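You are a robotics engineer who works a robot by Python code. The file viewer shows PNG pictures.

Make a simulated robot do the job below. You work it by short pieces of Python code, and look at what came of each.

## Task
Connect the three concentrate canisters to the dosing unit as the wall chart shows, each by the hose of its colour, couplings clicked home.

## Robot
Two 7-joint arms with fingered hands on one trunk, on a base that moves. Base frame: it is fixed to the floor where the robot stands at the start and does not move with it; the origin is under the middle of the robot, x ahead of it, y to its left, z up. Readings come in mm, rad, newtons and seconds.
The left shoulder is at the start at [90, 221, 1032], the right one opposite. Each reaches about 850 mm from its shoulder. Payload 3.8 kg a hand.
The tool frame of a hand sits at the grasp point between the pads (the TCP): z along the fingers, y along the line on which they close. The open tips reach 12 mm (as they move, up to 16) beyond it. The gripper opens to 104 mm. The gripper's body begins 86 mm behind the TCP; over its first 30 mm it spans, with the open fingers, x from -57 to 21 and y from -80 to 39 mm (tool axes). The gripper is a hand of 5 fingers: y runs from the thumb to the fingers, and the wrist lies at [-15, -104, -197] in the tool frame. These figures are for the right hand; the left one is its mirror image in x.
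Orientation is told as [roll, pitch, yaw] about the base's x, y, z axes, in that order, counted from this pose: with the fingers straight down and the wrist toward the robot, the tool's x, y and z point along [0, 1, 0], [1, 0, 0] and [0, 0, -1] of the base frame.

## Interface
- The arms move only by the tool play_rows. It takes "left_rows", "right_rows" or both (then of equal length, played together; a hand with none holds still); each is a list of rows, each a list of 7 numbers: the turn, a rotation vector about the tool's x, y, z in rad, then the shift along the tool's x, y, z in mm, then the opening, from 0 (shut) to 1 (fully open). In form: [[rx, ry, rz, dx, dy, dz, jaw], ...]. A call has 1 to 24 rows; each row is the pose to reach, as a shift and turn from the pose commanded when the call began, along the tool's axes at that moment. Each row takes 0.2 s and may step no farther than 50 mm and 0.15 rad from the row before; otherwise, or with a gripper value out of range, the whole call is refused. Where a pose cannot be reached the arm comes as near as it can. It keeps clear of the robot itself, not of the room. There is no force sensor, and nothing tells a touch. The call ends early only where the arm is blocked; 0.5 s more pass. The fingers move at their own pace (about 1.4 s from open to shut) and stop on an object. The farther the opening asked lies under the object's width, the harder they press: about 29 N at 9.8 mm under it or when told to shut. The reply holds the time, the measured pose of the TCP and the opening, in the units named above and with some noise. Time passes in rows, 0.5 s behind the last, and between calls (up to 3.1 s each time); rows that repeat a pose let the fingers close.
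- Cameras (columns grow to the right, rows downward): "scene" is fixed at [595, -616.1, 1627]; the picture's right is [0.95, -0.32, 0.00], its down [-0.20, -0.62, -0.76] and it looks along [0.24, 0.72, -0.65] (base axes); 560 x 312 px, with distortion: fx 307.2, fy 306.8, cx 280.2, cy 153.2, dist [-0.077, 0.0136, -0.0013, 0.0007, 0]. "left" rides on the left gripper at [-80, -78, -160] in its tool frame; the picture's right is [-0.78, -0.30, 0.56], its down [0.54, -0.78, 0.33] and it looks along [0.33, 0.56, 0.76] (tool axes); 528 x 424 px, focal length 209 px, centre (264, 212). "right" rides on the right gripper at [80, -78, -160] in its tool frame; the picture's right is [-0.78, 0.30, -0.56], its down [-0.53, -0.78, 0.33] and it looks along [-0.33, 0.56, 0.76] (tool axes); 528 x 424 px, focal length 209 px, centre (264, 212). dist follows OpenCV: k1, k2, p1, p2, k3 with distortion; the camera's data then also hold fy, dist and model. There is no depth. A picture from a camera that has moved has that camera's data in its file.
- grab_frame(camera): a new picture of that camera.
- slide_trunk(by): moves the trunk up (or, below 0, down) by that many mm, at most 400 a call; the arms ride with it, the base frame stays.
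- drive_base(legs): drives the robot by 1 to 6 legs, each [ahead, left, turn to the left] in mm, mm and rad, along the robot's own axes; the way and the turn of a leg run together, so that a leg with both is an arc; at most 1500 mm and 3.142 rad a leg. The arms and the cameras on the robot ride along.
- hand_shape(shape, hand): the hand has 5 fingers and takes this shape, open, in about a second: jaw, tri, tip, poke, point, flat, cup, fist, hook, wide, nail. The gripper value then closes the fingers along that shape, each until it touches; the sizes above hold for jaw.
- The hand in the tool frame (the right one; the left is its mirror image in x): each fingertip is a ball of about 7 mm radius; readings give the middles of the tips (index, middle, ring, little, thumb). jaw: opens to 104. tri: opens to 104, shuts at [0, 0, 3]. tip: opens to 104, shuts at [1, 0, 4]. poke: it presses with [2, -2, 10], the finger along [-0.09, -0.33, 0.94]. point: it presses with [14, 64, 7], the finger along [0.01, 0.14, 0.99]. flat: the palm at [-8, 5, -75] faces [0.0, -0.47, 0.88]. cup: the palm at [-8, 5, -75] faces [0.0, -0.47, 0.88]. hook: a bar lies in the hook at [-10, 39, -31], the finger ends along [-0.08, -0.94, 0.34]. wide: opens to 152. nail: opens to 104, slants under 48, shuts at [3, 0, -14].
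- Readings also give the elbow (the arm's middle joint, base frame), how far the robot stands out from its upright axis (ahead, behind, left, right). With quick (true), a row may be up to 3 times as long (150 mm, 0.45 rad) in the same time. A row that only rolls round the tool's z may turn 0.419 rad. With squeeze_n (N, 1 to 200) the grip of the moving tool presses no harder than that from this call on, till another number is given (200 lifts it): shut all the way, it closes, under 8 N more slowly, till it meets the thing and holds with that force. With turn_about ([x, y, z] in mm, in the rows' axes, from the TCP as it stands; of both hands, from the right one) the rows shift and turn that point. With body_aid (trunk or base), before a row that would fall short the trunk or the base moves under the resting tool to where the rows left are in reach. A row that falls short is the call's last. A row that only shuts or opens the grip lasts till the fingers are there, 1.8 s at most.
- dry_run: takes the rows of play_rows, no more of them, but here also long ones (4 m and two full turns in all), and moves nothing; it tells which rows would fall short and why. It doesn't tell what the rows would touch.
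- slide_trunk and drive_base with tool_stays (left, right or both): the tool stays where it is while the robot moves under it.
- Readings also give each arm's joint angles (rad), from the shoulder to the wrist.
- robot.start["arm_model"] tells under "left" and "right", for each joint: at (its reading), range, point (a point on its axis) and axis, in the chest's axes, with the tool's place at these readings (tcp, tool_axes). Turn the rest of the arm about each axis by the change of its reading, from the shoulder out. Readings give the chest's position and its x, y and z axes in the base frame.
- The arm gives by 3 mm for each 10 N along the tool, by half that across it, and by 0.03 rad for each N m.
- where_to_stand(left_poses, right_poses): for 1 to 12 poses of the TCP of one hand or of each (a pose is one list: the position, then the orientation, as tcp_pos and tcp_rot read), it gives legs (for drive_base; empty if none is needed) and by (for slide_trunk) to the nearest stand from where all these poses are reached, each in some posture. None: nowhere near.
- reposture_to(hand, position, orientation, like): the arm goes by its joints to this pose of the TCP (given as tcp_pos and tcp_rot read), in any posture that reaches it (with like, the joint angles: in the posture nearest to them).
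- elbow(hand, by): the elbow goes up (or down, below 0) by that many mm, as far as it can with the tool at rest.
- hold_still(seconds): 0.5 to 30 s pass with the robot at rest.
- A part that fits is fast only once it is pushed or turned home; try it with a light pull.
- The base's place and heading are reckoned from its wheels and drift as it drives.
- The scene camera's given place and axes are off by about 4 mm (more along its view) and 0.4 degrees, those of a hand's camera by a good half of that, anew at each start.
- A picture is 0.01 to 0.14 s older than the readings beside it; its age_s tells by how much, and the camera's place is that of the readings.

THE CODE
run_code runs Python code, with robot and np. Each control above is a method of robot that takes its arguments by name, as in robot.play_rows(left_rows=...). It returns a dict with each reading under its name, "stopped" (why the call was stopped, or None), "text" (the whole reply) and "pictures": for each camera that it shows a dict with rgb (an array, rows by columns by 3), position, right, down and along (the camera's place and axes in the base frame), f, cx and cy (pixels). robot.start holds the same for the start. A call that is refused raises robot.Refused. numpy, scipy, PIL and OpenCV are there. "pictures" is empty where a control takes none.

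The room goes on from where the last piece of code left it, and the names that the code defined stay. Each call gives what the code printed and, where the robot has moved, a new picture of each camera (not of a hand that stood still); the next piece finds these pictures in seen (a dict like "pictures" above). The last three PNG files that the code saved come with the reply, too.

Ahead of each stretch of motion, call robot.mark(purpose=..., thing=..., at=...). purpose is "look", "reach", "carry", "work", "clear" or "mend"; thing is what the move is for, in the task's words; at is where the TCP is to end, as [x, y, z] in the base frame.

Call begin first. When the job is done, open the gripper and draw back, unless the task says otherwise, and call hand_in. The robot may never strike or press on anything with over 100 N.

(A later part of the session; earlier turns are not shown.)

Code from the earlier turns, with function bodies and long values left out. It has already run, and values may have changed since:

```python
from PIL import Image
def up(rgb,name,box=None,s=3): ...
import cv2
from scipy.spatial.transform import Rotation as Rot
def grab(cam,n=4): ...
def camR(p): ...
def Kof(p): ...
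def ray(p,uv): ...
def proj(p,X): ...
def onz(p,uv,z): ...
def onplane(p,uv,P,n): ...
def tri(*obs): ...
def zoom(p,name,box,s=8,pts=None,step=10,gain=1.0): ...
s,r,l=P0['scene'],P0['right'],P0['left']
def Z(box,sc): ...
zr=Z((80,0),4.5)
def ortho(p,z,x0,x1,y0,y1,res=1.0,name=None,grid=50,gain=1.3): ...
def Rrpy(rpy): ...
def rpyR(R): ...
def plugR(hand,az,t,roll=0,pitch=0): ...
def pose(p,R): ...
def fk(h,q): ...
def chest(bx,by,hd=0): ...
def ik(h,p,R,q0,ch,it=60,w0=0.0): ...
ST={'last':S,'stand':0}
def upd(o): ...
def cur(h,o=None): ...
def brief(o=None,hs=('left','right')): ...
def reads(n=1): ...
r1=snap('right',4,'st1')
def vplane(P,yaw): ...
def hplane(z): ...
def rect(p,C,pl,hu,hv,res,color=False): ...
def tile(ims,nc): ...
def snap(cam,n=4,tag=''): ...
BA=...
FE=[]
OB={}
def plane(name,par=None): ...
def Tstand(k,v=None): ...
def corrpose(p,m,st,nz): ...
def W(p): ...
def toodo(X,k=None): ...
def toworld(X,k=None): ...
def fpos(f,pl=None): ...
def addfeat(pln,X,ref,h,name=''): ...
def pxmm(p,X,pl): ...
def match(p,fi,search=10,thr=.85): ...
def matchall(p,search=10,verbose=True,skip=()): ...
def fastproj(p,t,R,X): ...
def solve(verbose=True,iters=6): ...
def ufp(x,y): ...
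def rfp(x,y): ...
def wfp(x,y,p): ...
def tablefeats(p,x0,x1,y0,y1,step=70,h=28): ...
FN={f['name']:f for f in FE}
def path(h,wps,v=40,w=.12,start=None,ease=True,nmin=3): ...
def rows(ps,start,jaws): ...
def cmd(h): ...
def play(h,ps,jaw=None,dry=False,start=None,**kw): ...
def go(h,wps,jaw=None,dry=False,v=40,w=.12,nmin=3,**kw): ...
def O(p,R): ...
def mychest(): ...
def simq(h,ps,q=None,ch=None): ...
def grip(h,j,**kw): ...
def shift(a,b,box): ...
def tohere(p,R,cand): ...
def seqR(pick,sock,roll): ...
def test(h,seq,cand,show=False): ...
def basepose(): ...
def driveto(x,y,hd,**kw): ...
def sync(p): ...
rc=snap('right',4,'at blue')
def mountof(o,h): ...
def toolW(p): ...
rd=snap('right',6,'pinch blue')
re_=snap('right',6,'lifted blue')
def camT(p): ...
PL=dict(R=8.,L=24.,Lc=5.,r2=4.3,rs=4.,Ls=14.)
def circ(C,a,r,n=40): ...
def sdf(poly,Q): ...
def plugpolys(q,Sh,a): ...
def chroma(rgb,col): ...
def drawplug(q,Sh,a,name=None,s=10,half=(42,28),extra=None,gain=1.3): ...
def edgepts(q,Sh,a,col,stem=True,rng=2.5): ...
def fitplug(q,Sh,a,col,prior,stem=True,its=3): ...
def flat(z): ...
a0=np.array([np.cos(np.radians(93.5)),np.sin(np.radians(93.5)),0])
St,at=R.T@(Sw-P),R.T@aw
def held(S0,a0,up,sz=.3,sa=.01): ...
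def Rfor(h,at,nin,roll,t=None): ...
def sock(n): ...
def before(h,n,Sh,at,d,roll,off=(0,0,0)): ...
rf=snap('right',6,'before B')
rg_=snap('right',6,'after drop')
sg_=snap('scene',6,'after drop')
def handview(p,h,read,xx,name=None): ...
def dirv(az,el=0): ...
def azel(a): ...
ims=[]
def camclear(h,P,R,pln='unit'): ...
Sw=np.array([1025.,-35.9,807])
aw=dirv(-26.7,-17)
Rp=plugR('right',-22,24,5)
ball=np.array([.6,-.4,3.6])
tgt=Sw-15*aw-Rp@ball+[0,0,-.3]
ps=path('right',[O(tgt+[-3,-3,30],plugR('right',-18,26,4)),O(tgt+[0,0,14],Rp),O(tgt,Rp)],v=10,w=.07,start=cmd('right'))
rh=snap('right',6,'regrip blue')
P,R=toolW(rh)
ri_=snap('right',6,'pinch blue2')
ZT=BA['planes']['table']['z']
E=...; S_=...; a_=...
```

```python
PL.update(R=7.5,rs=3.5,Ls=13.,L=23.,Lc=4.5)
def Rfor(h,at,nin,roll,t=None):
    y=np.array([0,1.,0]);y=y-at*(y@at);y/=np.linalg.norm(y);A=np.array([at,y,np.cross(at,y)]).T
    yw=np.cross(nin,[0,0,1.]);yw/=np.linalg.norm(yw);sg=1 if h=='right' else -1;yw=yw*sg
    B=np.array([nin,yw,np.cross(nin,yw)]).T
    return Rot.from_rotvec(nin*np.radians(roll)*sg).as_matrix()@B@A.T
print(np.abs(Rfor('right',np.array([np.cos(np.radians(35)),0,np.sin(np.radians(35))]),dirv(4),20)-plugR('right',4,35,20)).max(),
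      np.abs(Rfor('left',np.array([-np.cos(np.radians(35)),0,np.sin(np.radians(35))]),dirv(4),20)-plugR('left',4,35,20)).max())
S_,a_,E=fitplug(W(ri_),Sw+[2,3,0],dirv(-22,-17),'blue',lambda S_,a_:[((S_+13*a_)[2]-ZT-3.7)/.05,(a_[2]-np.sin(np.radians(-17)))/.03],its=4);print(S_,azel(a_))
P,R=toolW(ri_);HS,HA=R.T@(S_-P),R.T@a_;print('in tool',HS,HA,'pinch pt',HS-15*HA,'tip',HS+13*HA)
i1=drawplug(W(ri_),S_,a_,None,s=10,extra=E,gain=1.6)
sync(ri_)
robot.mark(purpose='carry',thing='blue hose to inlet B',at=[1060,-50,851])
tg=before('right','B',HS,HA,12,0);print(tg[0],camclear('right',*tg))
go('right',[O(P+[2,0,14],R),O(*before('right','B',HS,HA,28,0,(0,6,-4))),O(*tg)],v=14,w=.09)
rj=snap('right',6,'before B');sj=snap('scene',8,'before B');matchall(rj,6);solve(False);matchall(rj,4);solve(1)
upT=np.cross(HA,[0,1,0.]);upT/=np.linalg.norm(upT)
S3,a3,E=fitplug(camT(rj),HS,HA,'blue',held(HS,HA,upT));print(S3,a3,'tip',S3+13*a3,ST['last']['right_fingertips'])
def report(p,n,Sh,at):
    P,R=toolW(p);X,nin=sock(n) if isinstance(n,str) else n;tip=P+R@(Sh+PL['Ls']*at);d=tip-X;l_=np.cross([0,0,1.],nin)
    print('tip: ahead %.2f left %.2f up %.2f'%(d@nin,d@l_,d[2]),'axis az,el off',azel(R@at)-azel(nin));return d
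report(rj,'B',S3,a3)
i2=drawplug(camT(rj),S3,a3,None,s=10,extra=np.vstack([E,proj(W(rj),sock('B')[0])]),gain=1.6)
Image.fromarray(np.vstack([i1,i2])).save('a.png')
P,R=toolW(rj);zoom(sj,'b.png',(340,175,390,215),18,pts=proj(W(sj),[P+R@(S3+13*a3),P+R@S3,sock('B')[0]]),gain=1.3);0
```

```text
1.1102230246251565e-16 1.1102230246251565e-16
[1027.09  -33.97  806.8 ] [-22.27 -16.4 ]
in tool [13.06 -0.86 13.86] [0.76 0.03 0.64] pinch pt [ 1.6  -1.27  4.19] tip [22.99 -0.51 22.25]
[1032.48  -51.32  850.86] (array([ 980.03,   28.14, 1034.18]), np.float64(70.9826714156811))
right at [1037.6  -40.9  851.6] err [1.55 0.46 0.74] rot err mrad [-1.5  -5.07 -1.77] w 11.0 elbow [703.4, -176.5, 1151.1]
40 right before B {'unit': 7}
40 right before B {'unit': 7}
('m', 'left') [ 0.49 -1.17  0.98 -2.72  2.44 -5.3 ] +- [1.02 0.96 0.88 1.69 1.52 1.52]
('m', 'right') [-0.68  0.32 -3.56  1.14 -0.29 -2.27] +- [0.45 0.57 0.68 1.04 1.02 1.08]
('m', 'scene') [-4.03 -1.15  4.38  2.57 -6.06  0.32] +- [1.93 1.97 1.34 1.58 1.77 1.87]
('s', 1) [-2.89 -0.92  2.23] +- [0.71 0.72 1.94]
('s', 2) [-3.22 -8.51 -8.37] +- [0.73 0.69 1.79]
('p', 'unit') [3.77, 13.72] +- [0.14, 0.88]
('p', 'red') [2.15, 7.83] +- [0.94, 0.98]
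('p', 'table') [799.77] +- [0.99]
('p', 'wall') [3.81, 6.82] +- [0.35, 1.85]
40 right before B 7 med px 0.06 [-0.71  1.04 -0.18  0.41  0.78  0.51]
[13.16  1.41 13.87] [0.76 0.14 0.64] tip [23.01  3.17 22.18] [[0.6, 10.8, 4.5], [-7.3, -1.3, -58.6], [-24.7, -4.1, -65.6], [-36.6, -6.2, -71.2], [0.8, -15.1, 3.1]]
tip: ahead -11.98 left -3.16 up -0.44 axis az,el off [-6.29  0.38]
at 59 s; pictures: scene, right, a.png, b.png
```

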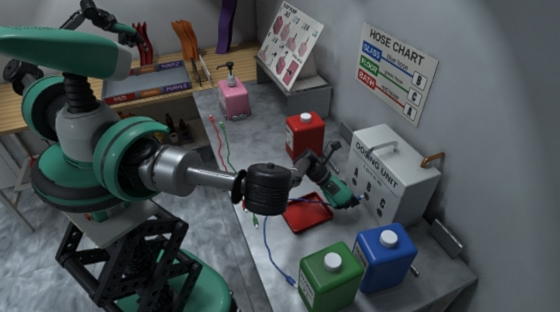

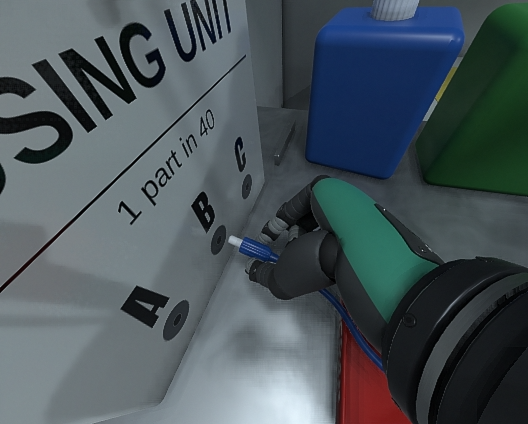

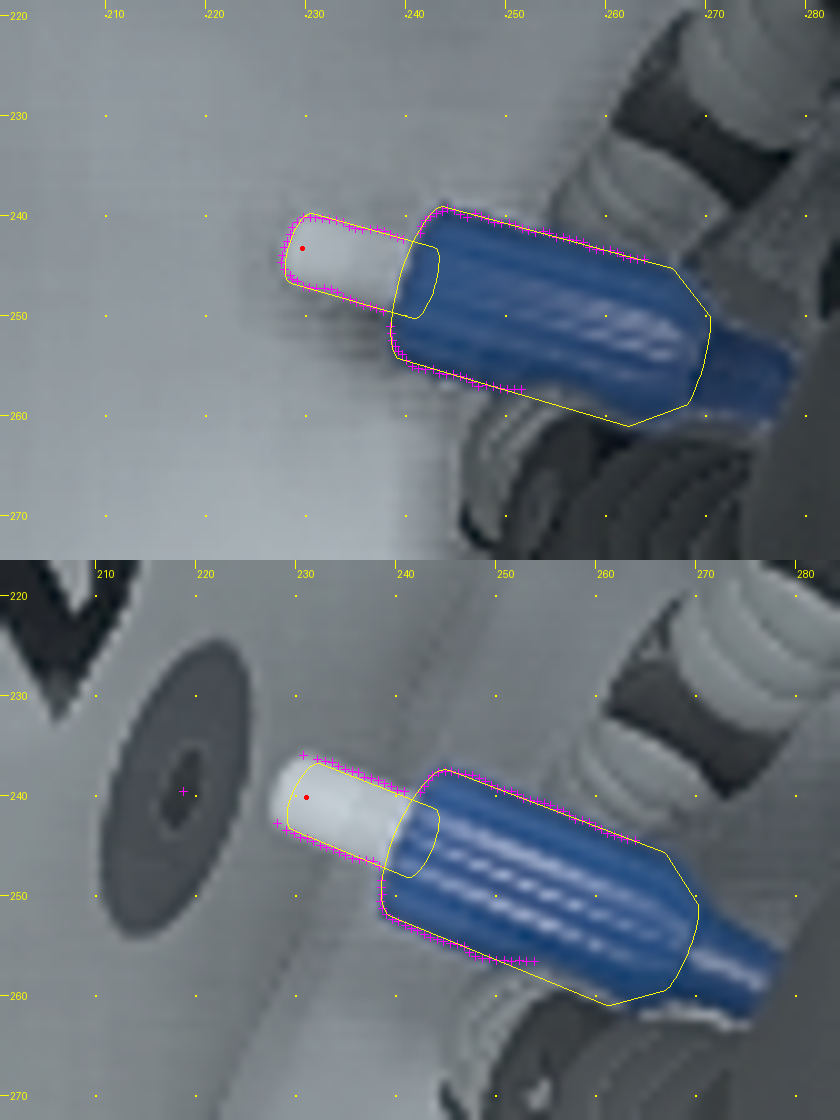

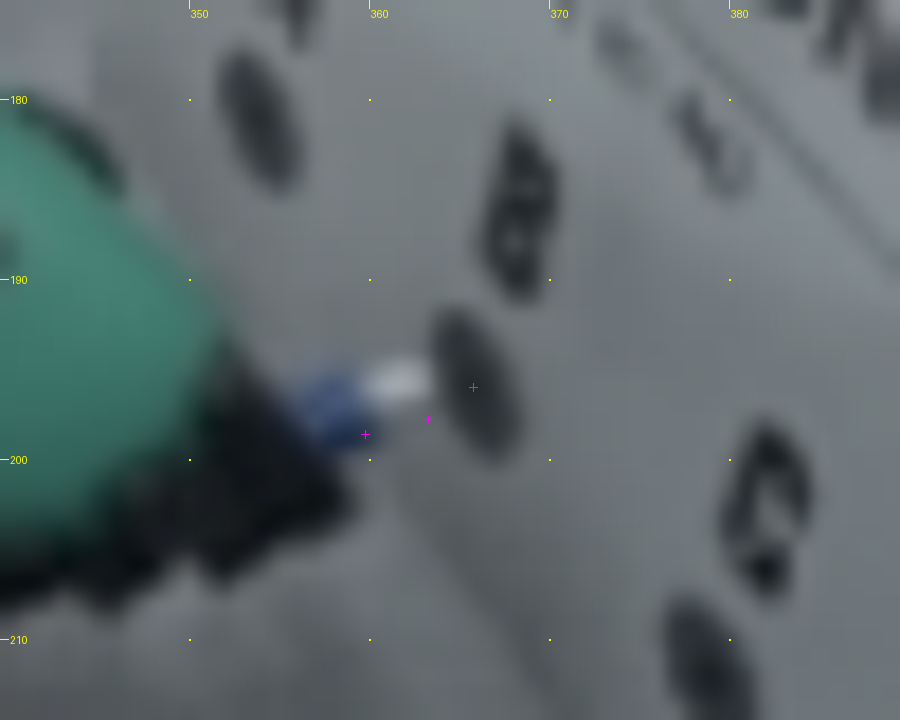

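```python
def pivot(p,h='right'):
    t=np.array(p['read'][h+'_fingertips']);return (t[0]+t[4])/2
def heldfree(piv,a0,sz=.7,sa=.3):
    up=np.cross(a0,[0,1,0.]);up/=np.linalg.norm(up)
    def pr(S_,a_):
        d=piv-S_;d=d-a_*(d@a_);return [d@up/sz,(a_-a0)@up/sa]
    return pr
def tiltof(a): return np.degrees(np.arctan2(a[2],abs(a[0]))),np.degrees(np.arcsin(a[1]))
P,R=toolW(rj);ims=[]
for t0 in(40,30,20):
    a_=np.array([np.cos(np.radians(t0)),.08,np.sin(np.radians(t0))]);a_/=np.linalg.norm(a_);piv=pivot(rj)
    S4,a4,E=fitplug(camT(rj),piv+15.5*a_+[0,.8,0],a_,'blue',heldfree(piv,a_),its=4);print(S4,tiltof(a4),'off axis',(piv-S4)-a4*((piv-S4)@a4));report(rj,'B',S4,a4)
    print('scene stem mid',proj(W(sj),P+R@(S4+6.5*a4)))
drawplug(camT(rj),S4,a4,'a.png',s=14,extra=E,gain=1.6)
def blob(p,c,r=3.):
    I=p['rgb'].astype(float).min(2);x0,y0=np.round(c).astype(int);ys,xs=np.mgrid[y0-5:y0+6,x0-5:x0+6];A=I[ys,xs]
    for _ in range(4):
        m=np.hypot(xs-c[0],ys-c[1])<r;bg=np.percentile(A,65);w=np.clip(A-bg-.25*(A[m].max()-bg),0,None)*m;c=np.array([(w*xs).sum(),(w*ys).sum()])/w.sum()
    return c
print('blob',blob(sj,np.array([361.4,195.7])))
# bias of such a blob, from couplings lying at known places
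for q,nm,S0,az in[(s,'blue L',np.array([715.5,424.5,ZT+7.5]),93.5)]:
    S_,a_,_=fitplug(W(rc),S0,dirv(az),'blue',flat(BA['planes']['table']['z']+7.5));c_=proj(W(q),S_+6.5*a_);print(nm,c_,blob(q,c_))
S_,a_,_=fitplug(W(rj),np.array([765.,-240,807]),dirv(-62),'blue',flat(BA['planes']['table']['z']+7.5)) if 0 else (0,0,0)
zoom(sj,'b.png',(350,185,375,205),36,pts=proj(W(sj),[P+R@(S4+13*a4),P+R@S4,sock('B')[0]]),gain=1.3);0
```

```text
[15.49 -0.07 10.95] (np.float64(26.485899130412417), np.float64(2.2881554721435893)) off axis [-0.04 -1.42  0.2 ]
tip: ahead -12.45 left -0.42 up 6.35 axis az,el off [-0.81 14.  ]
scene stem mid [361.4  196.77]
[15.42 -0.06 11.  ] (np.float64(26.736784940691802), np.float64(2.3383564658362244)) off axis [-0.03 -1.42  0.19]
tip: ahead -12.46 left -0.44 up 6.21 axis az,el off [-0.86 13.75]
scene stem mid [361.39 196.8 ]
[15.46 -0.07 10.97] (np.float64(26.43833244422929), np.float64(2.229422690519438)) off axis [-0.02 -1.44  0.16]
tip: ahead -12.47 left -0.41 up 6.33 axis az,el off [-0.75 14.05]
scene stem mid [361.39 196.78]
blob [361.69 195.66]
blue L [232.57 142.96] [231.8 142. ]
at 59 s; pictures: a.png, b.png
```

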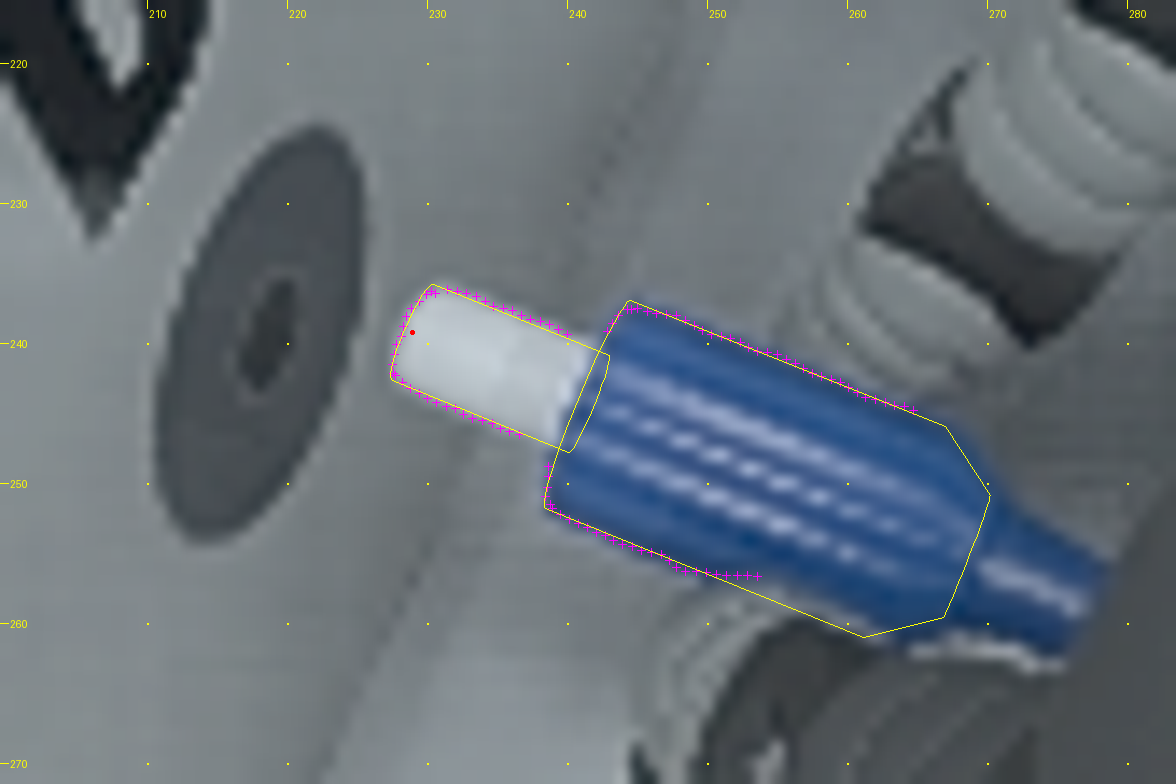

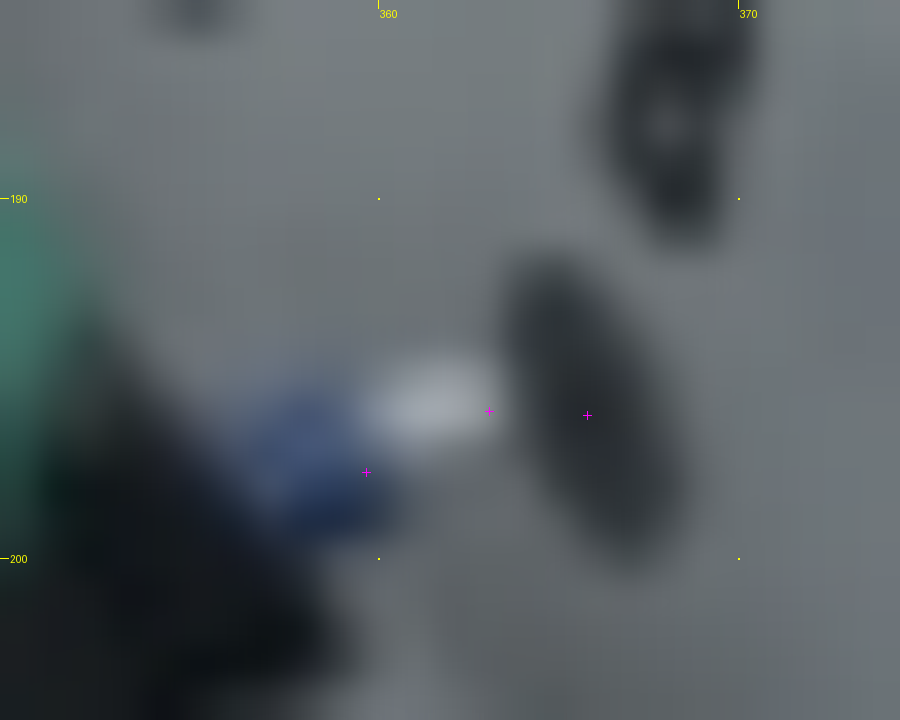

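```python
def raycyl(o,D,C,a,r,lo,hi):
    oc=o-C;Dp=D-np.outer(D@a,a);op=oc-a*(oc@a);A=(Dp*Dp).sum(1);B=Dp@op;Cc=op@op-r*r;dis=B*B-A*Cc
    t=(-B-np.sqrt(np.maximum(dis,0)))/A;s_=oc@a+t*(D@a);hit=(dis>0)&(s_>=lo)&(s_<=hi);N=(op+Dp*t[:,None])/r;t=np.where(hit,t,np.inf)
    for e,sg in((lo,-1),(hi,1)):
        te=(e-oc@a)/(D@a);Q=op+Dp*te[:,None];h2=((Q*Q).sum(1)<r*r)&(te<t)&(sg*(D@a)<0);t=np.where(h2,te,t);N=np.where(h2[:,None],a*sg,N)
    return t,N
def scenefit(ps,bgp,ph,Sh,at,deps=np.arange(-8,8.1,.5),show=None,back=7,sig=.75):
    """slide the coupling along the hand camera's ray until it matches the other camera's picture"""
    q=W(ps);P,R=toolW(ph);Sw=P+R@Sh;aw=R@at;u=W(ph)['position']-(Sw+5*aw);u/=np.linalg.norm(u)
    c=np.round(proj(q,Sw+3*aw)).astype(int);n=9;k=5
    xs=(np.arange((2*n+1)*k)+.5)/k-.5+c[0]-n;ys=(np.arange((2*n+1)*k)+.5)/k-.5+c[1]-n;U,V=np.meshgrid(xs,ys)
    nn=cv2.undistortPoints(np.stack([U,V],-1).reshape(-1,1,2),Kof(q),np.array(q.get('dist',np.zeros(5)),float))[:,0];D=np.c_[nn,np.ones(len(nn))]@camR(q).T;D/=np.linalg.norm(D,axis=1)[:,None]
    I=ps['rgb'][c[1]-n:c[1]+n+1,c[0]-n:c[0]+n+1].astype(float);Bg=bgp['rgb'][c[1]-n:c[1]+n+1,c[0]-n:c[0]+n+1].astype(float)
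    yy,xx=np.mgrid[c[1]-n:c[1]+n+1,c[0]-n:c[0]+n+1];a2=proj(q,Sw+aw)-proj(q,Sw);sc=np.linalg.norm(a2);a2/=sc;d2=np.stack([xx,yy],-1)-proj(q,Sw)
    al=d2@a2/sc;pe=d2@np.array([-a2[1],a2[0]]);m=(al>-back)&(al<19)&(np.abs(pe)<4.6)
    dn=lambda A:cv2.GaussianBlur(A.reshape(U.shape).astype(np.float32),(0,0),sig*k).reshape(2*n+1,k,2*n+1,k).mean((1,3))
    out=[]
    for d in deps:
        S_=Sw+u*d;tb,Nb=raycyl(q['position'],D,S_,aw,PL['R'],-PL['L'],0);ts,Ns=raycyl(q['position'],D,S_,aw,PL['rs'],0,PL['Ls']-.3)
        b=tb<ts;st=ts<tb;F=[dn(b),dn(b*np.clip(Nb[:,2],0,1)),dn(st*(.55+.45*np.clip(Ns[:,2],0,1)))];al_=dn(b|st);mod=np.zeros_like(I);e=0
        for ch in range(3):
            A=np.stack(F+[Bg[...,ch]*(1-al_),(1-al_)*al/20*Bg[...,ch],(1-al_)*pe/4*Bg[...,ch]],-1);co=np.linalg.lstsq(A[m],I[...,ch][m],rcond=None)[0];mod[...,ch]=A@co;e+=((mod[...,ch]-I[...,ch])[m]**2).mean()
        out.append((np.sqrt(e/3),d,mod))
    e=np.array([o[0] for o in out]);i=e.argmin();d=deps[i]
    if 0<i<len(e)-1: d+=.5*(e[i-1]-e[i+1])/(e[i-1]+e[i+1]-2*e[i])*(deps[1]-deps[0])
    print('scene fit: toward camera %.2f mm, rms %.1f'%(d,e[i]),np.round(e[max(0,i-6):i+7:2],1))
    if show: Image.fromarray(np.hstack([I,np.where(m[...,None],out[i][2],I*.5)]).clip(0,255).astype(np.uint8)).resize((38*24,19*24),Image.NEAREST).save(show)
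    return Sh+R.T@u*d
print('scene residual at B',proj(W(s),fpos(FN['B']))-OB[(0,FE.index(FN['B']) if 0 else [f['name'] for f in FE].index('B'))][0])
for bk,sg in((7,.75),(4,.75),(7,.55)):
    S5=scenefit(sj,sg_,rj,S4,a4,show='a.png',back=bk,sig=sg);report(rj,'B',S5,a4)
```

```text
scene residual at B [-0.03 -0.  ]
scene fit: toward camera 2.65 mm, rms 4.1 [9.7 7.6 5.5 4.1 4.8 7.  9.6]
tip: ahead -13.38 left 0.63 up 8.59 axis az,el off [-0.75 14.05]
scene fit: toward camera 2.65 mm, rms 3.5 [9.7 7.4 5.1 3.5 4.3 6.7 9.4]
tip: ahead -13.38 left 0.63 up 8.59 axis az,el off [-0.75 14.05]
scene fit: toward camera 2.54 mm, rms 3.7 [ 9.9  7.5  5.2  3.7  4.9  7.6 10.3]
tip: ahead -13.34 left 0.59 up 8.50 axis az,el off [-0.75 14.05]
at 59 s; pictures: a.png
```

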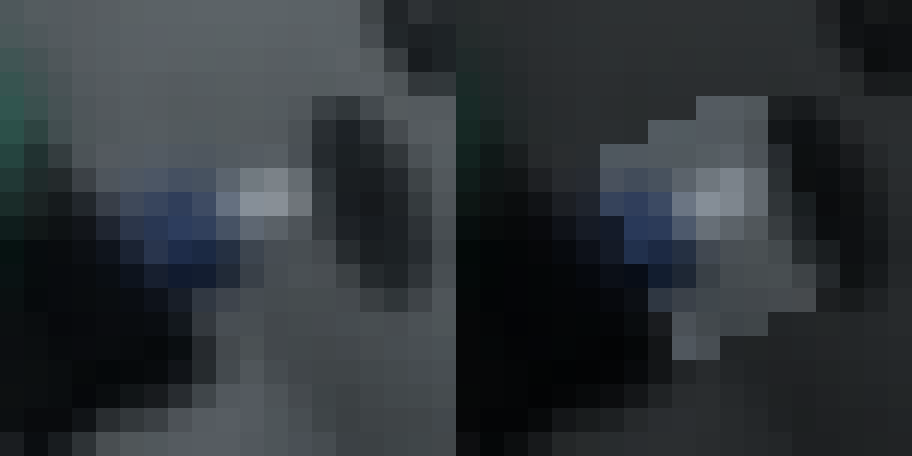

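```python
def aim(p,n,Sh,at,ahead,pitch=0,left=0,upz=0,yawfix=True):
    """tool pose that puts the tip at the socket, the coupling pitched as given"""
    P,R=toolW(p);X,nin=sock(n) if isinstance(n,str) else n;az,el=azel(R@at);az0=azel(nin)[0];l_=np.cross([0,0,1.],nin)
    R2=Rot.from_rotvec(-l_*np.radians(pitch-el)).as_matrix()@Rot.from_euler('z',np.radians(az0-az) if yawfix else 0).as_matrix()@R
    return X+nin*ahead+l_*left+[0,0,upz]-R2@(Sh+PL['Ls']*at),R2
def heldlat(piv,a0,off=.3,sy=.35,sz=2.,sa=.3,h='right'):
    up=np.cross(a0,[0,1,0.]);up/=np.linalg.norm(up)
    def pr(S_,a_):
        d=piv-S_;d=d-a_*(d@a_);return [d@up/sz,(d[1]+off)/sy,(a_-a0)@up/sa]
    return pr
def look(h,col,n,Sh,at,tag,bg=None,scene=True,stem=True,back=6):
    p=snap(h,6,tag);matchall(p,5,False);solve(False,iters=3)
    piv=pivot(p,h);S_,a_,E=fitplug(camT(p),Sh,at,col,heldlat(piv,at),stem=stem,its=4)
    d=piv-S_;print('in hand',S_,'tilt,yaw',np.round(tiltof(a_),1),'pinch behind shoulder %.1f'%(-d@a_),'off',d-a_*(d@a_),'gap %.1f'%(p['read'][h+'_fingertips'][0][1]-p['read'][h+'_fingertips'][4][1]));report(p,n,S_,a_)
    X=sock(n)[0] if isinstance(n,str) else n[0]
    drawplug(camT(p),S_,a_,'a.png',s=12,extra=np.vstack([E,proj(W(p),X)]),gain=1.6)
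    if scene:
        q=snap('scene',8,tag);S2=scenefit(q,bg,p,S_,a_,show='b.png',back=back);report(p,n,S2,a_);return p,S2,a_
    return p,S_,a_
HS,HA=S5,a4
sync(rj)
robot.mark(purpose='work',thing='blue coupling into inlet B',at=[1060,-50,851])
tg=aim(rj,'B',HS,HA,-3,pitch=7);print(camclear('right',*tg))
go('right',[O(*tg)],v=5,w=.04)
rk,HS,HA=look('right','blue','B',HS,HA,'at B',bg=sg_)
```

```text
(array([1010.56,   29.72, 1033.39]), np.float64(40.56128182489067))
right at [1045.9  -40.6  846.5] err [0.04 0.69 0.59] rot err mrad [7.67 3.69 4.12] w 9.9 elbow [710.4, -165.8, 1154.8]
in hand [14.79 -1.66  8.18] tilt,yaw [22.3  1.4] pinch behind shoulder 15.2 off [-0.12 -0.32  0.32] gap 16.1
tip: ahead -4.69 left 1.17 up 1.01 axis az,el off [ 1.02 11.01]
scene fit: toward camera 4.86 mm, rms 21.7 [23.7 22.6 22.  21.7 22.6 23.3 24.8]
tip: ahead -5.81 left 3.01 up 5.36 axis az,el off [ 1.02 11.01]
at 61 s; pictures: scene, right, a.png, b.png
```

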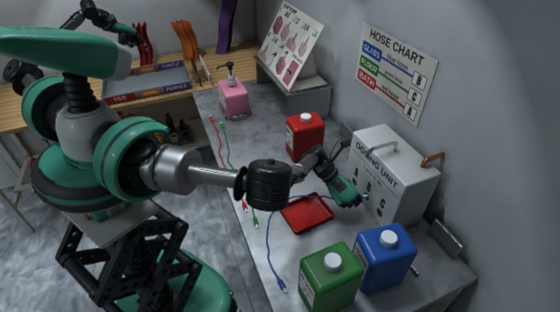

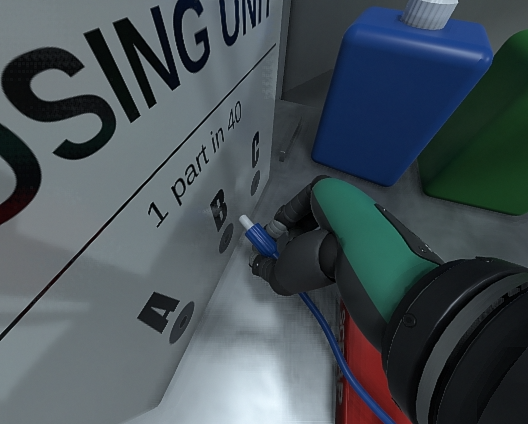

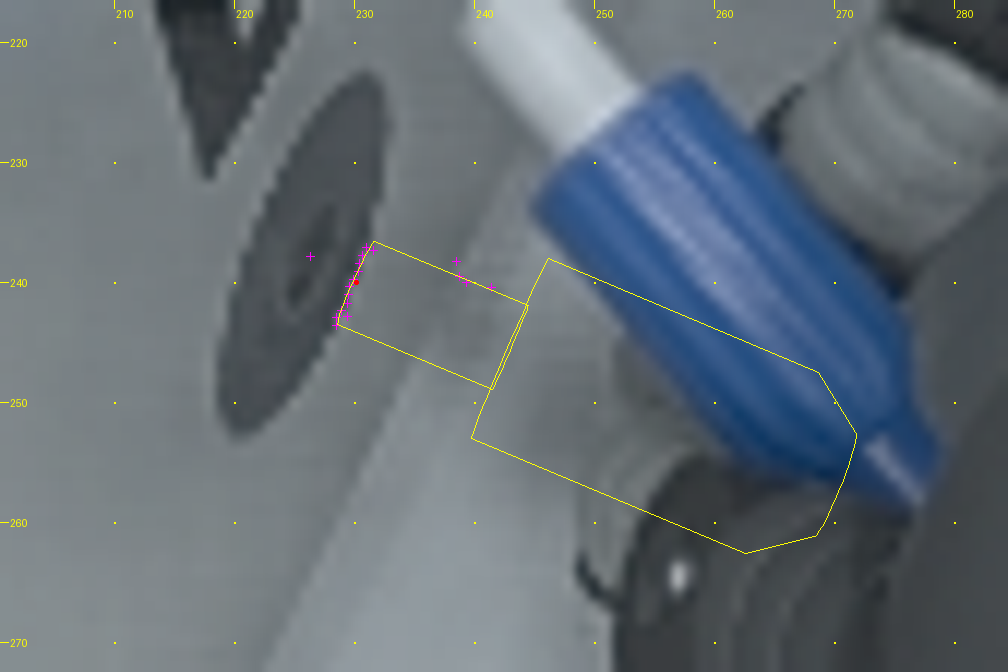

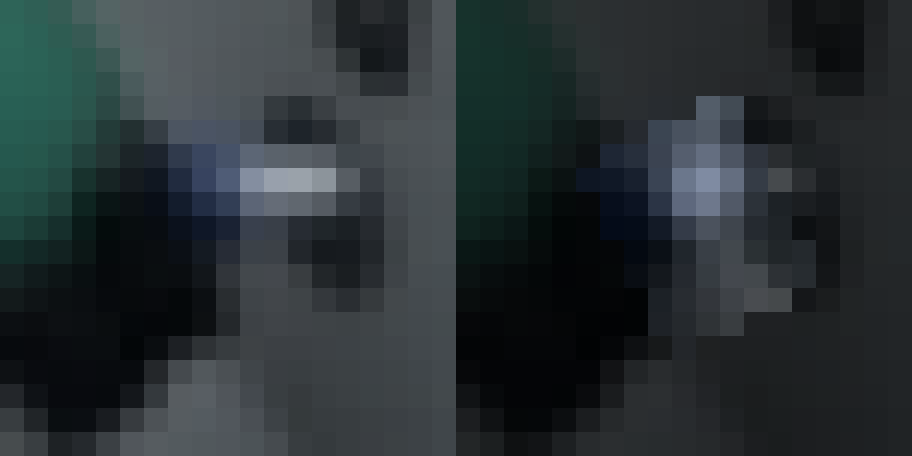

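```python
def refit(p,Sh,at,col='blue',h='right'):
    piv=pivot(p,h);S_,a_,E=fitplug(camT(p),Sh,at,col,heldlat(piv,at,sz=4,sa=.5),its=4);d=piv-S_;d2=d-a_*(d@a_);up=np.cross(a_,[0,1,0.])
    up*=-np.sign(up[2])
    print(p['tag'],'t',p['read']['time_s'],'S',S_,'tilt,yaw',np.round(tiltof(a_),1),'behind %.1f'%(-d@a_),'balls above axis %.2f'%(d2@up),'lat %.2f'%d2[1],p['read'][h+'_fingertips'][0],p['read'][h+'_fingertips'][4]);return S_,a_
for p,S0,a0_ in[(rd,St,at),(re_,St,at),(ri_,np.array([13.06,-.86,13.86]),np.array([.764,.03,.644])),(rj,S4,a4)]: refit(p,S0,a0_/np.linalg.norm(a0_))
for p in(rf,rg_,rh,rk): print(p['tag'],p['read']['time_s'],p['read']['right_fingertips'])
rl=snap('right',6,'askew');sl=snap('scene',6,'askew')
Image.fromarray(np.hstack([np.array(zoom(p,None,(205,190,325,320),6.5,gain=1.8)) for p in(rk,rl)])).save('a.png')
zoom(sl,'b.png',(220,130,420,310),6,gain=1.4);print(ST['last']['text'])
```

```text
pinch blue t 43.0 S [10.39 -0.97 14.36] tilt,yaw [31.4 -2.6] behind 13.3 balls above axis 4.06 lat -0.34 [1.1, 12.5, 4.9] [1.2, -13.9, 3.0]
lifted blue t 44.8 S [10.39 -1.77 12.14] tilt,yaw [29.5 -3.6] behind 12.4 balls above axis 3.01 lat -0.31 [1.7, 10.6, 3.9] [0.4, -13.2, 2.9]
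pinch blue2 t 55.0 S [13.55 -1.33 12.73] tilt,yaw [38.9  1.1] behind 15.7 balls above axis -0.58 lat -0.33 [1.9, 11.3, 4.6] [0.1, -15.2, 2.1]
before B t 57.7 S [16.04 -0.98  9.1 ] tilt,yaw [27.9  3.1] behind 16.1 balls above axis -2.49 lat -0.30 [0.6, 10.8, 4.5] [0.8, -15.1, 3.1]
before B 49.7 [[2.3, 6.0, 3.0], [-7.6, -4.5, -52.3], [-25.1, -7.0, -59.6], [-36.8, -7.3, -66.4], [-0.6, -6.1, 2.0]]
after drop 49.7 [[2.3, 6.0, 3.0], [-7.6, -4.5, -52.3], [-25.1, -7.0, -59.6], [-36.8, -7.3, -66.4], [-0.6, -6.1, 2.0]]
regrip blue 53.7 [[0.3, 20.5, 4.2], [-9.3, -4.3, -46.5], [-24.9, -7.0, -55.9], [-36.3, -8.4, -61.4], [-0.2, -21.4, 2.9]]
at B 61.0 [[1.9, 5.7, 3.3], [-7.3, -1.3, -58.6], [-24.7, -4.1, -65.6], [-36.6, -6.2, -71.2], [-0.6, -10.4, 2.2]]
time_s: 61.0
left_tcp_pos: [394.7, 687.1, 1156.6]
left_tcp_rot: [-0.004, -0.003, 0.654]
left_gripper_width: 98.4
left_shape: tip
left_fingertips: [[-1.1, 58.0, 2.1], [9.0, -3.9, -47.3], [25.0, -7.1, -56.2], [36.5, -7.5, -62.9], [0.0, -60.2, 1.9]]
left_joint angles: [0.592, 1.592, 0.143, 2.039, 1.573, -1.522, 0.471]
left_elbow: [27.7, 575.4, 1180.7]
right_tcp_pos: [1045.9, -40.6, 846.5]
right_tcp_rot: [0.581, 0.01, -1.453]
right_gripper_width: 9.9
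right_shape: tip
right_fingertips: [[1.9, 5.7, 3.3], [-7.3, -1.3, -58.6], [-24.7, -4.1, -65.6], [-36.6, -6.2, -71.2], [-0.6, -10.4, 2.2]]
right_joint angles: [1.791, 1.269, -2.143, 1.545, -2.368, 1.363, -0.269]
right_elbow: [710.4, -165.8, 1154.8]
right joints allow a turn about the tool's z of: [3.665, -0.698]
trunk travel left (down, up): [-238.0, 219.0]
robot x, y, heading: [287.8, 126.7, 0.653]
stands out: [517.0, 370.0, 577.0, 625.0]
chest position: [292.2, 133.3, 1164.1]
chest axes: [[0.786, 0.605, -0.1269], [-0.61, 0.7924, 0.0], [0.1006, 0.0774, 0.9919]]
at 61 s; pictures: a.png, b.png
```

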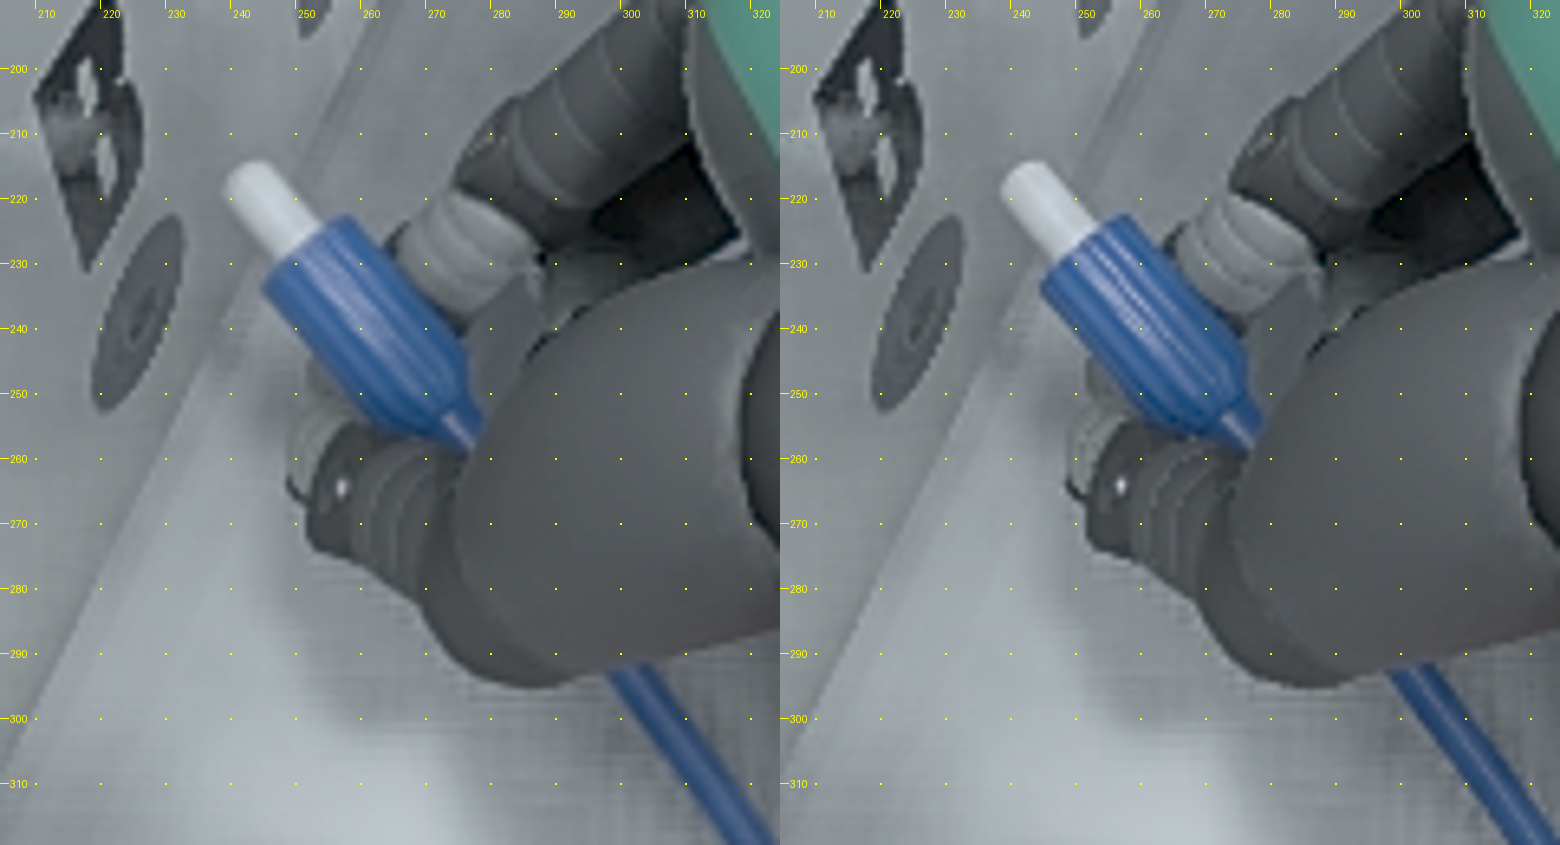

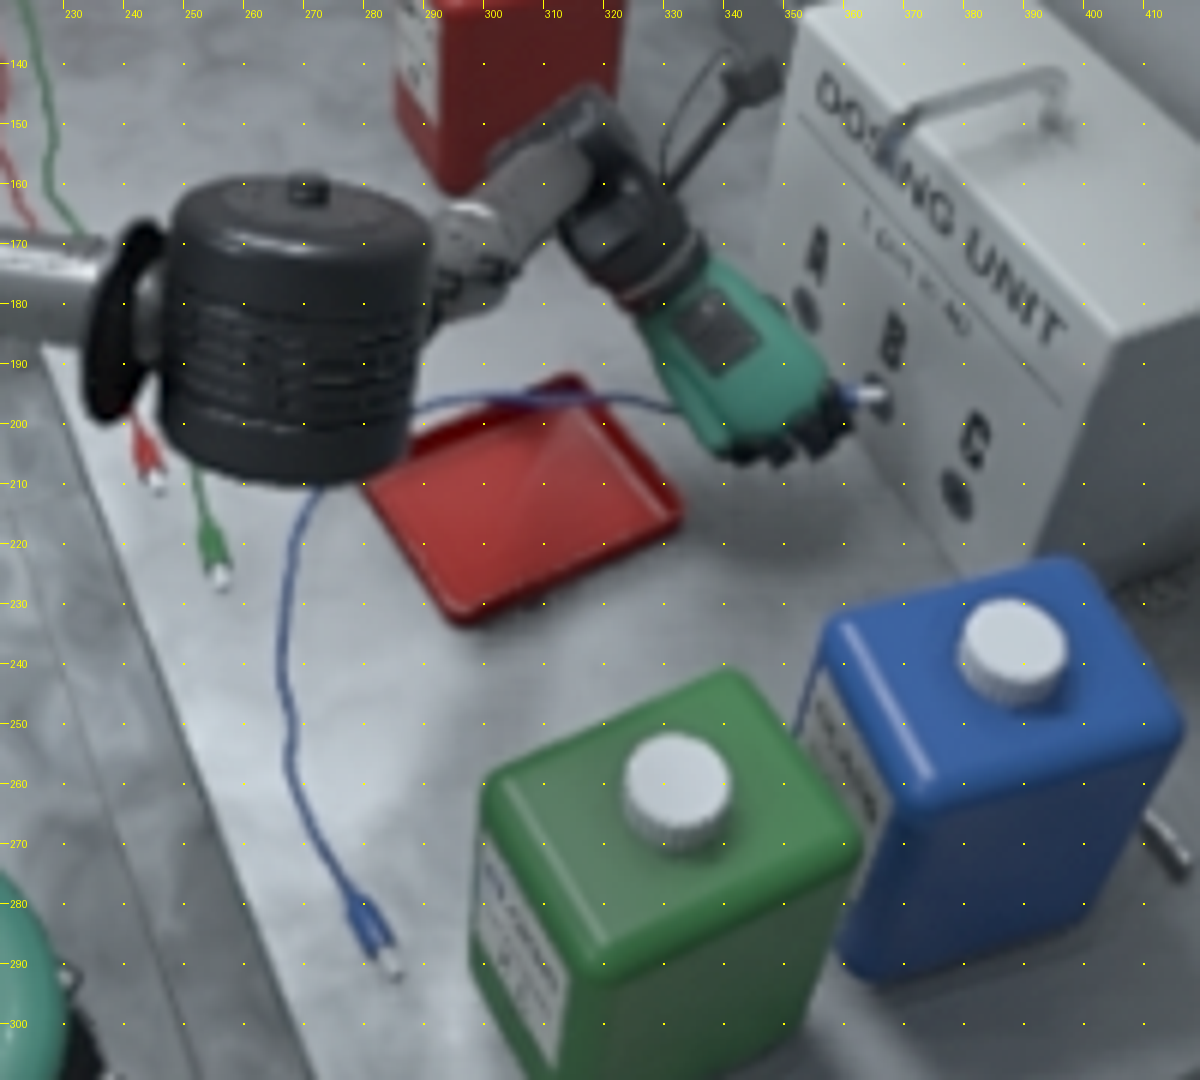

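```python
matchall(rl,5);solve(False)
tipW,e=tri((W(rl),(241.5,216)),(W(sl),(366.6,195.2)));shW,e2=tri((W(rl),(251.5,228.2)),(W(sl),(362,195)));print(tipW,e,shW,e2)
P,R=toolW(rl);a_=R.T@(tipW-shW);a_/=np.linalg.norm(a_);S_=R.T@(shW-P);print(S_,a_)
u_=camT(rl)['position']-S_;u_/=np.linalg.norm(u_)
for k in range(2):
    S0=S_.copy();S_,a_,E=fitplug(camT(rl),S_,a_,'blue',lambda A,b:[(A-S0)@u_/.3],its=4)
    S_=scenefit(sl,sg_,rl,S_,a_,show='b.png',back=3);print(S_,a_,tiltof(a_));report(rl,'B',S_,a_)
drawplug(camT(rl),S_,a_,'a.png',s=12,half=(42,40),extra=E,gain=1.6)
SA,AA=S_,a_
ims=[np.array(ortho(W(p),821,740,1000,-130,130,.4,grid=20)) for p in(s,sl)]
Image.fromarray(tile(ims,2)).save('c.png')
```

```text
44 right askew {'unit': 6}
[1066.52  -61.64  872.83] [[0.2, 0.2], [0.1, -0.0]] [1053.54  -54.91  871.34] [[0.3, 0.3], [0.1, -0.0]]
[ 22.42   5.23 -15.12] [0.75 0.55 0.37]
scene fit: toward camera -2.76 mm, rms 6.9 [21.5 16.3 10.8  6.9  8.8 14.  19.9]
[ 22.37   6.69 -12.73] [0.86 0.45 0.21] (np.float64(13.916759058001889), np.float64(27.014613456779912))
tip: ahead -11.07 left -13.33 up 23.91 axis az,el off [-25.99  16.99]
scene fit: toward camera -0.23 mm, rms 6.7 [19.5 13.8  8.5  6.7 11.  16.8 22.4]
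[ 22.41   6.76 -12.65] [0.87 0.45 0.21] (np.float64(13.403382483894699), np.float64(26.802301567578116))
tip: ahead -11.01 left -13.35 up 23.97 axis az,el off [-25.85  17.47]
at 61 s; pictures: b.png, a.png, c.png
```

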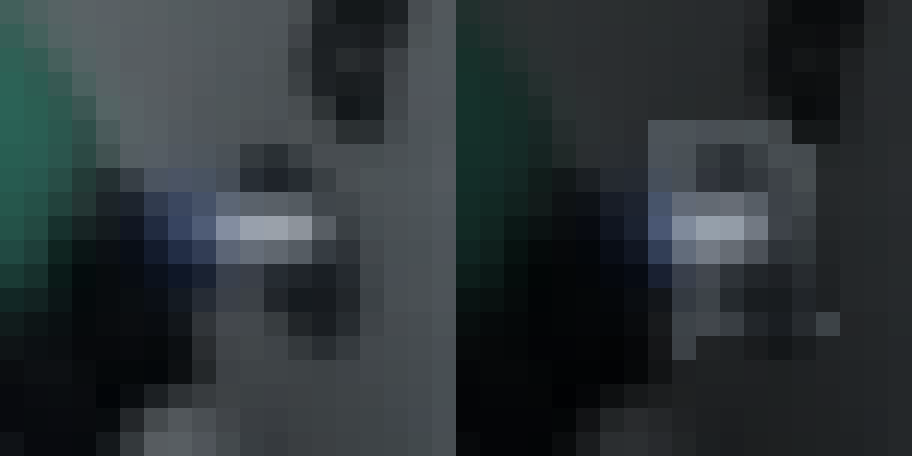

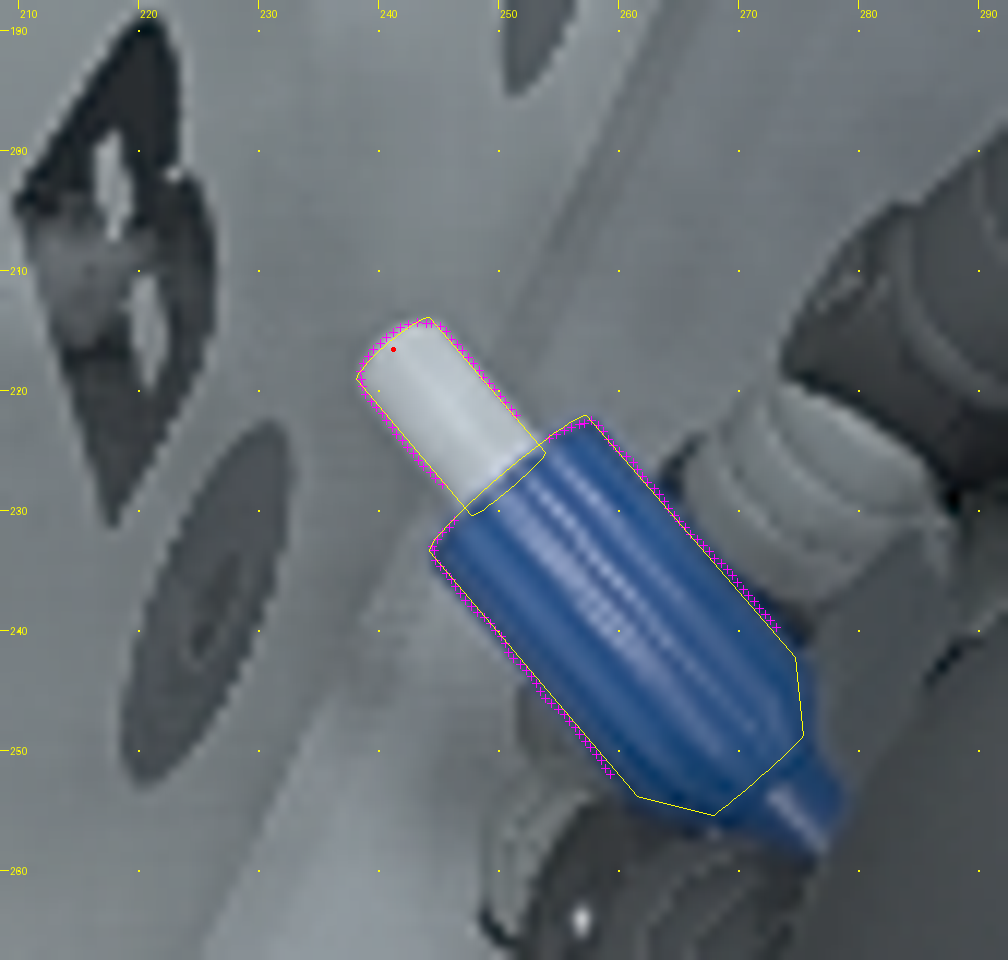

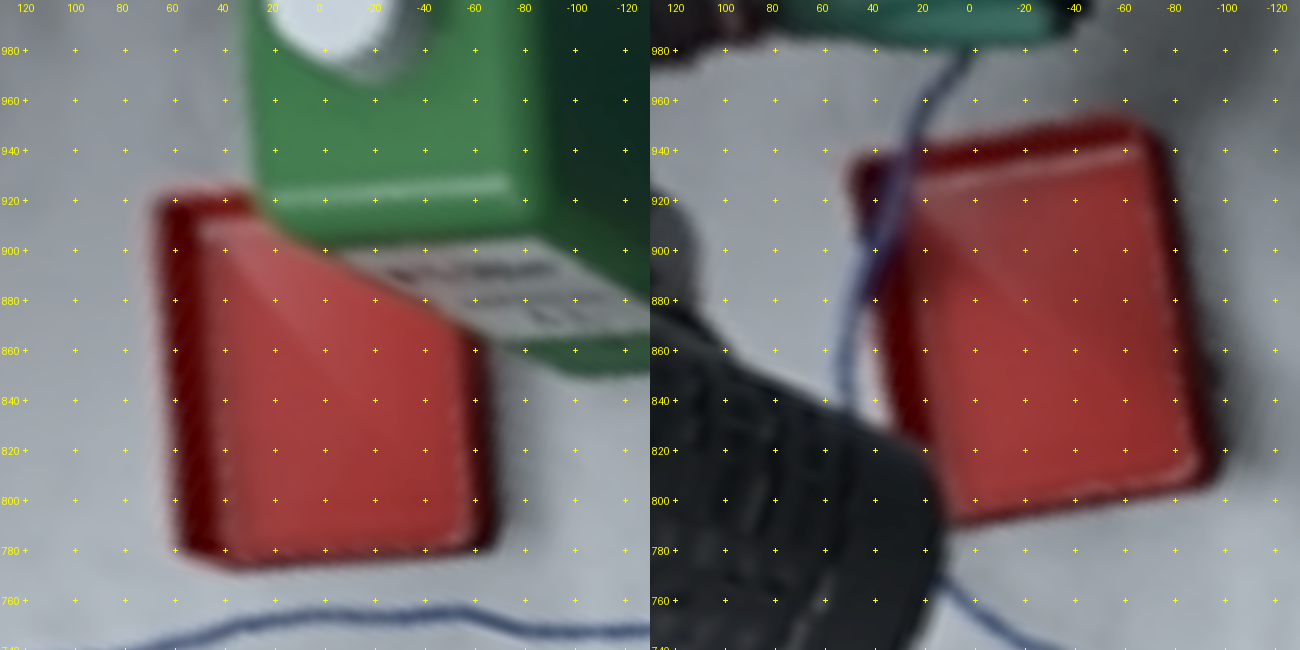

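```python
robot.mark(purpose='mend',thing='blue hose, coupling askew in the fingers',at=[998,-36,816])
sync(rl)
Rp=plugR('right',-8,24,0);print(camclear('right',np.array([998,-36,816.]),Rp))
go('right',[O([1015,-42,838],plugR('right',-2,30,0)),O([998,-36,816],Rp)],v=12,w=.07)
grip('right',.33)
import time
def settle(): 
    time.sleep(.5);robot.grab_frame(camera='scene')
settle()
rm=snap('right',6,'laid down');sm=snap('scene',6,'laid down');matchall(rm,5);solve(False,iters=3);ZT=BA['planes']['table']['z']
zoom(rm,'a.png',(190,190,320,310),8,gain=1.6);zoom(sm,'b.png',(220,130,420,310),5,gain=1.4);0
```

```text
(array([1017.61,   46.07, 1004.56]), np.float64(32.80466836068487))
right at [1002.8  -27.8  816.6] err [ 1.31 -0.74  0.6 ] rot err mrad [-3.25 -1.71  0.83] w 1.6 elbow [730.7, -127.2, 1151.6]
right w 36.0 tips [[0.1, 24.6, 3.8], [-8.9, -4.4, -47.9], [-24.9, -7.1, -56.4], [-35.7, -8.2, -62.2], [-0.2, -25.0, 2.9]] err [ 1.41 -1.04  0.4 ] t 64.5
46 right laid down {'unit': 5}
at 65 s; pictures: scene, right, a.png, b.png
```

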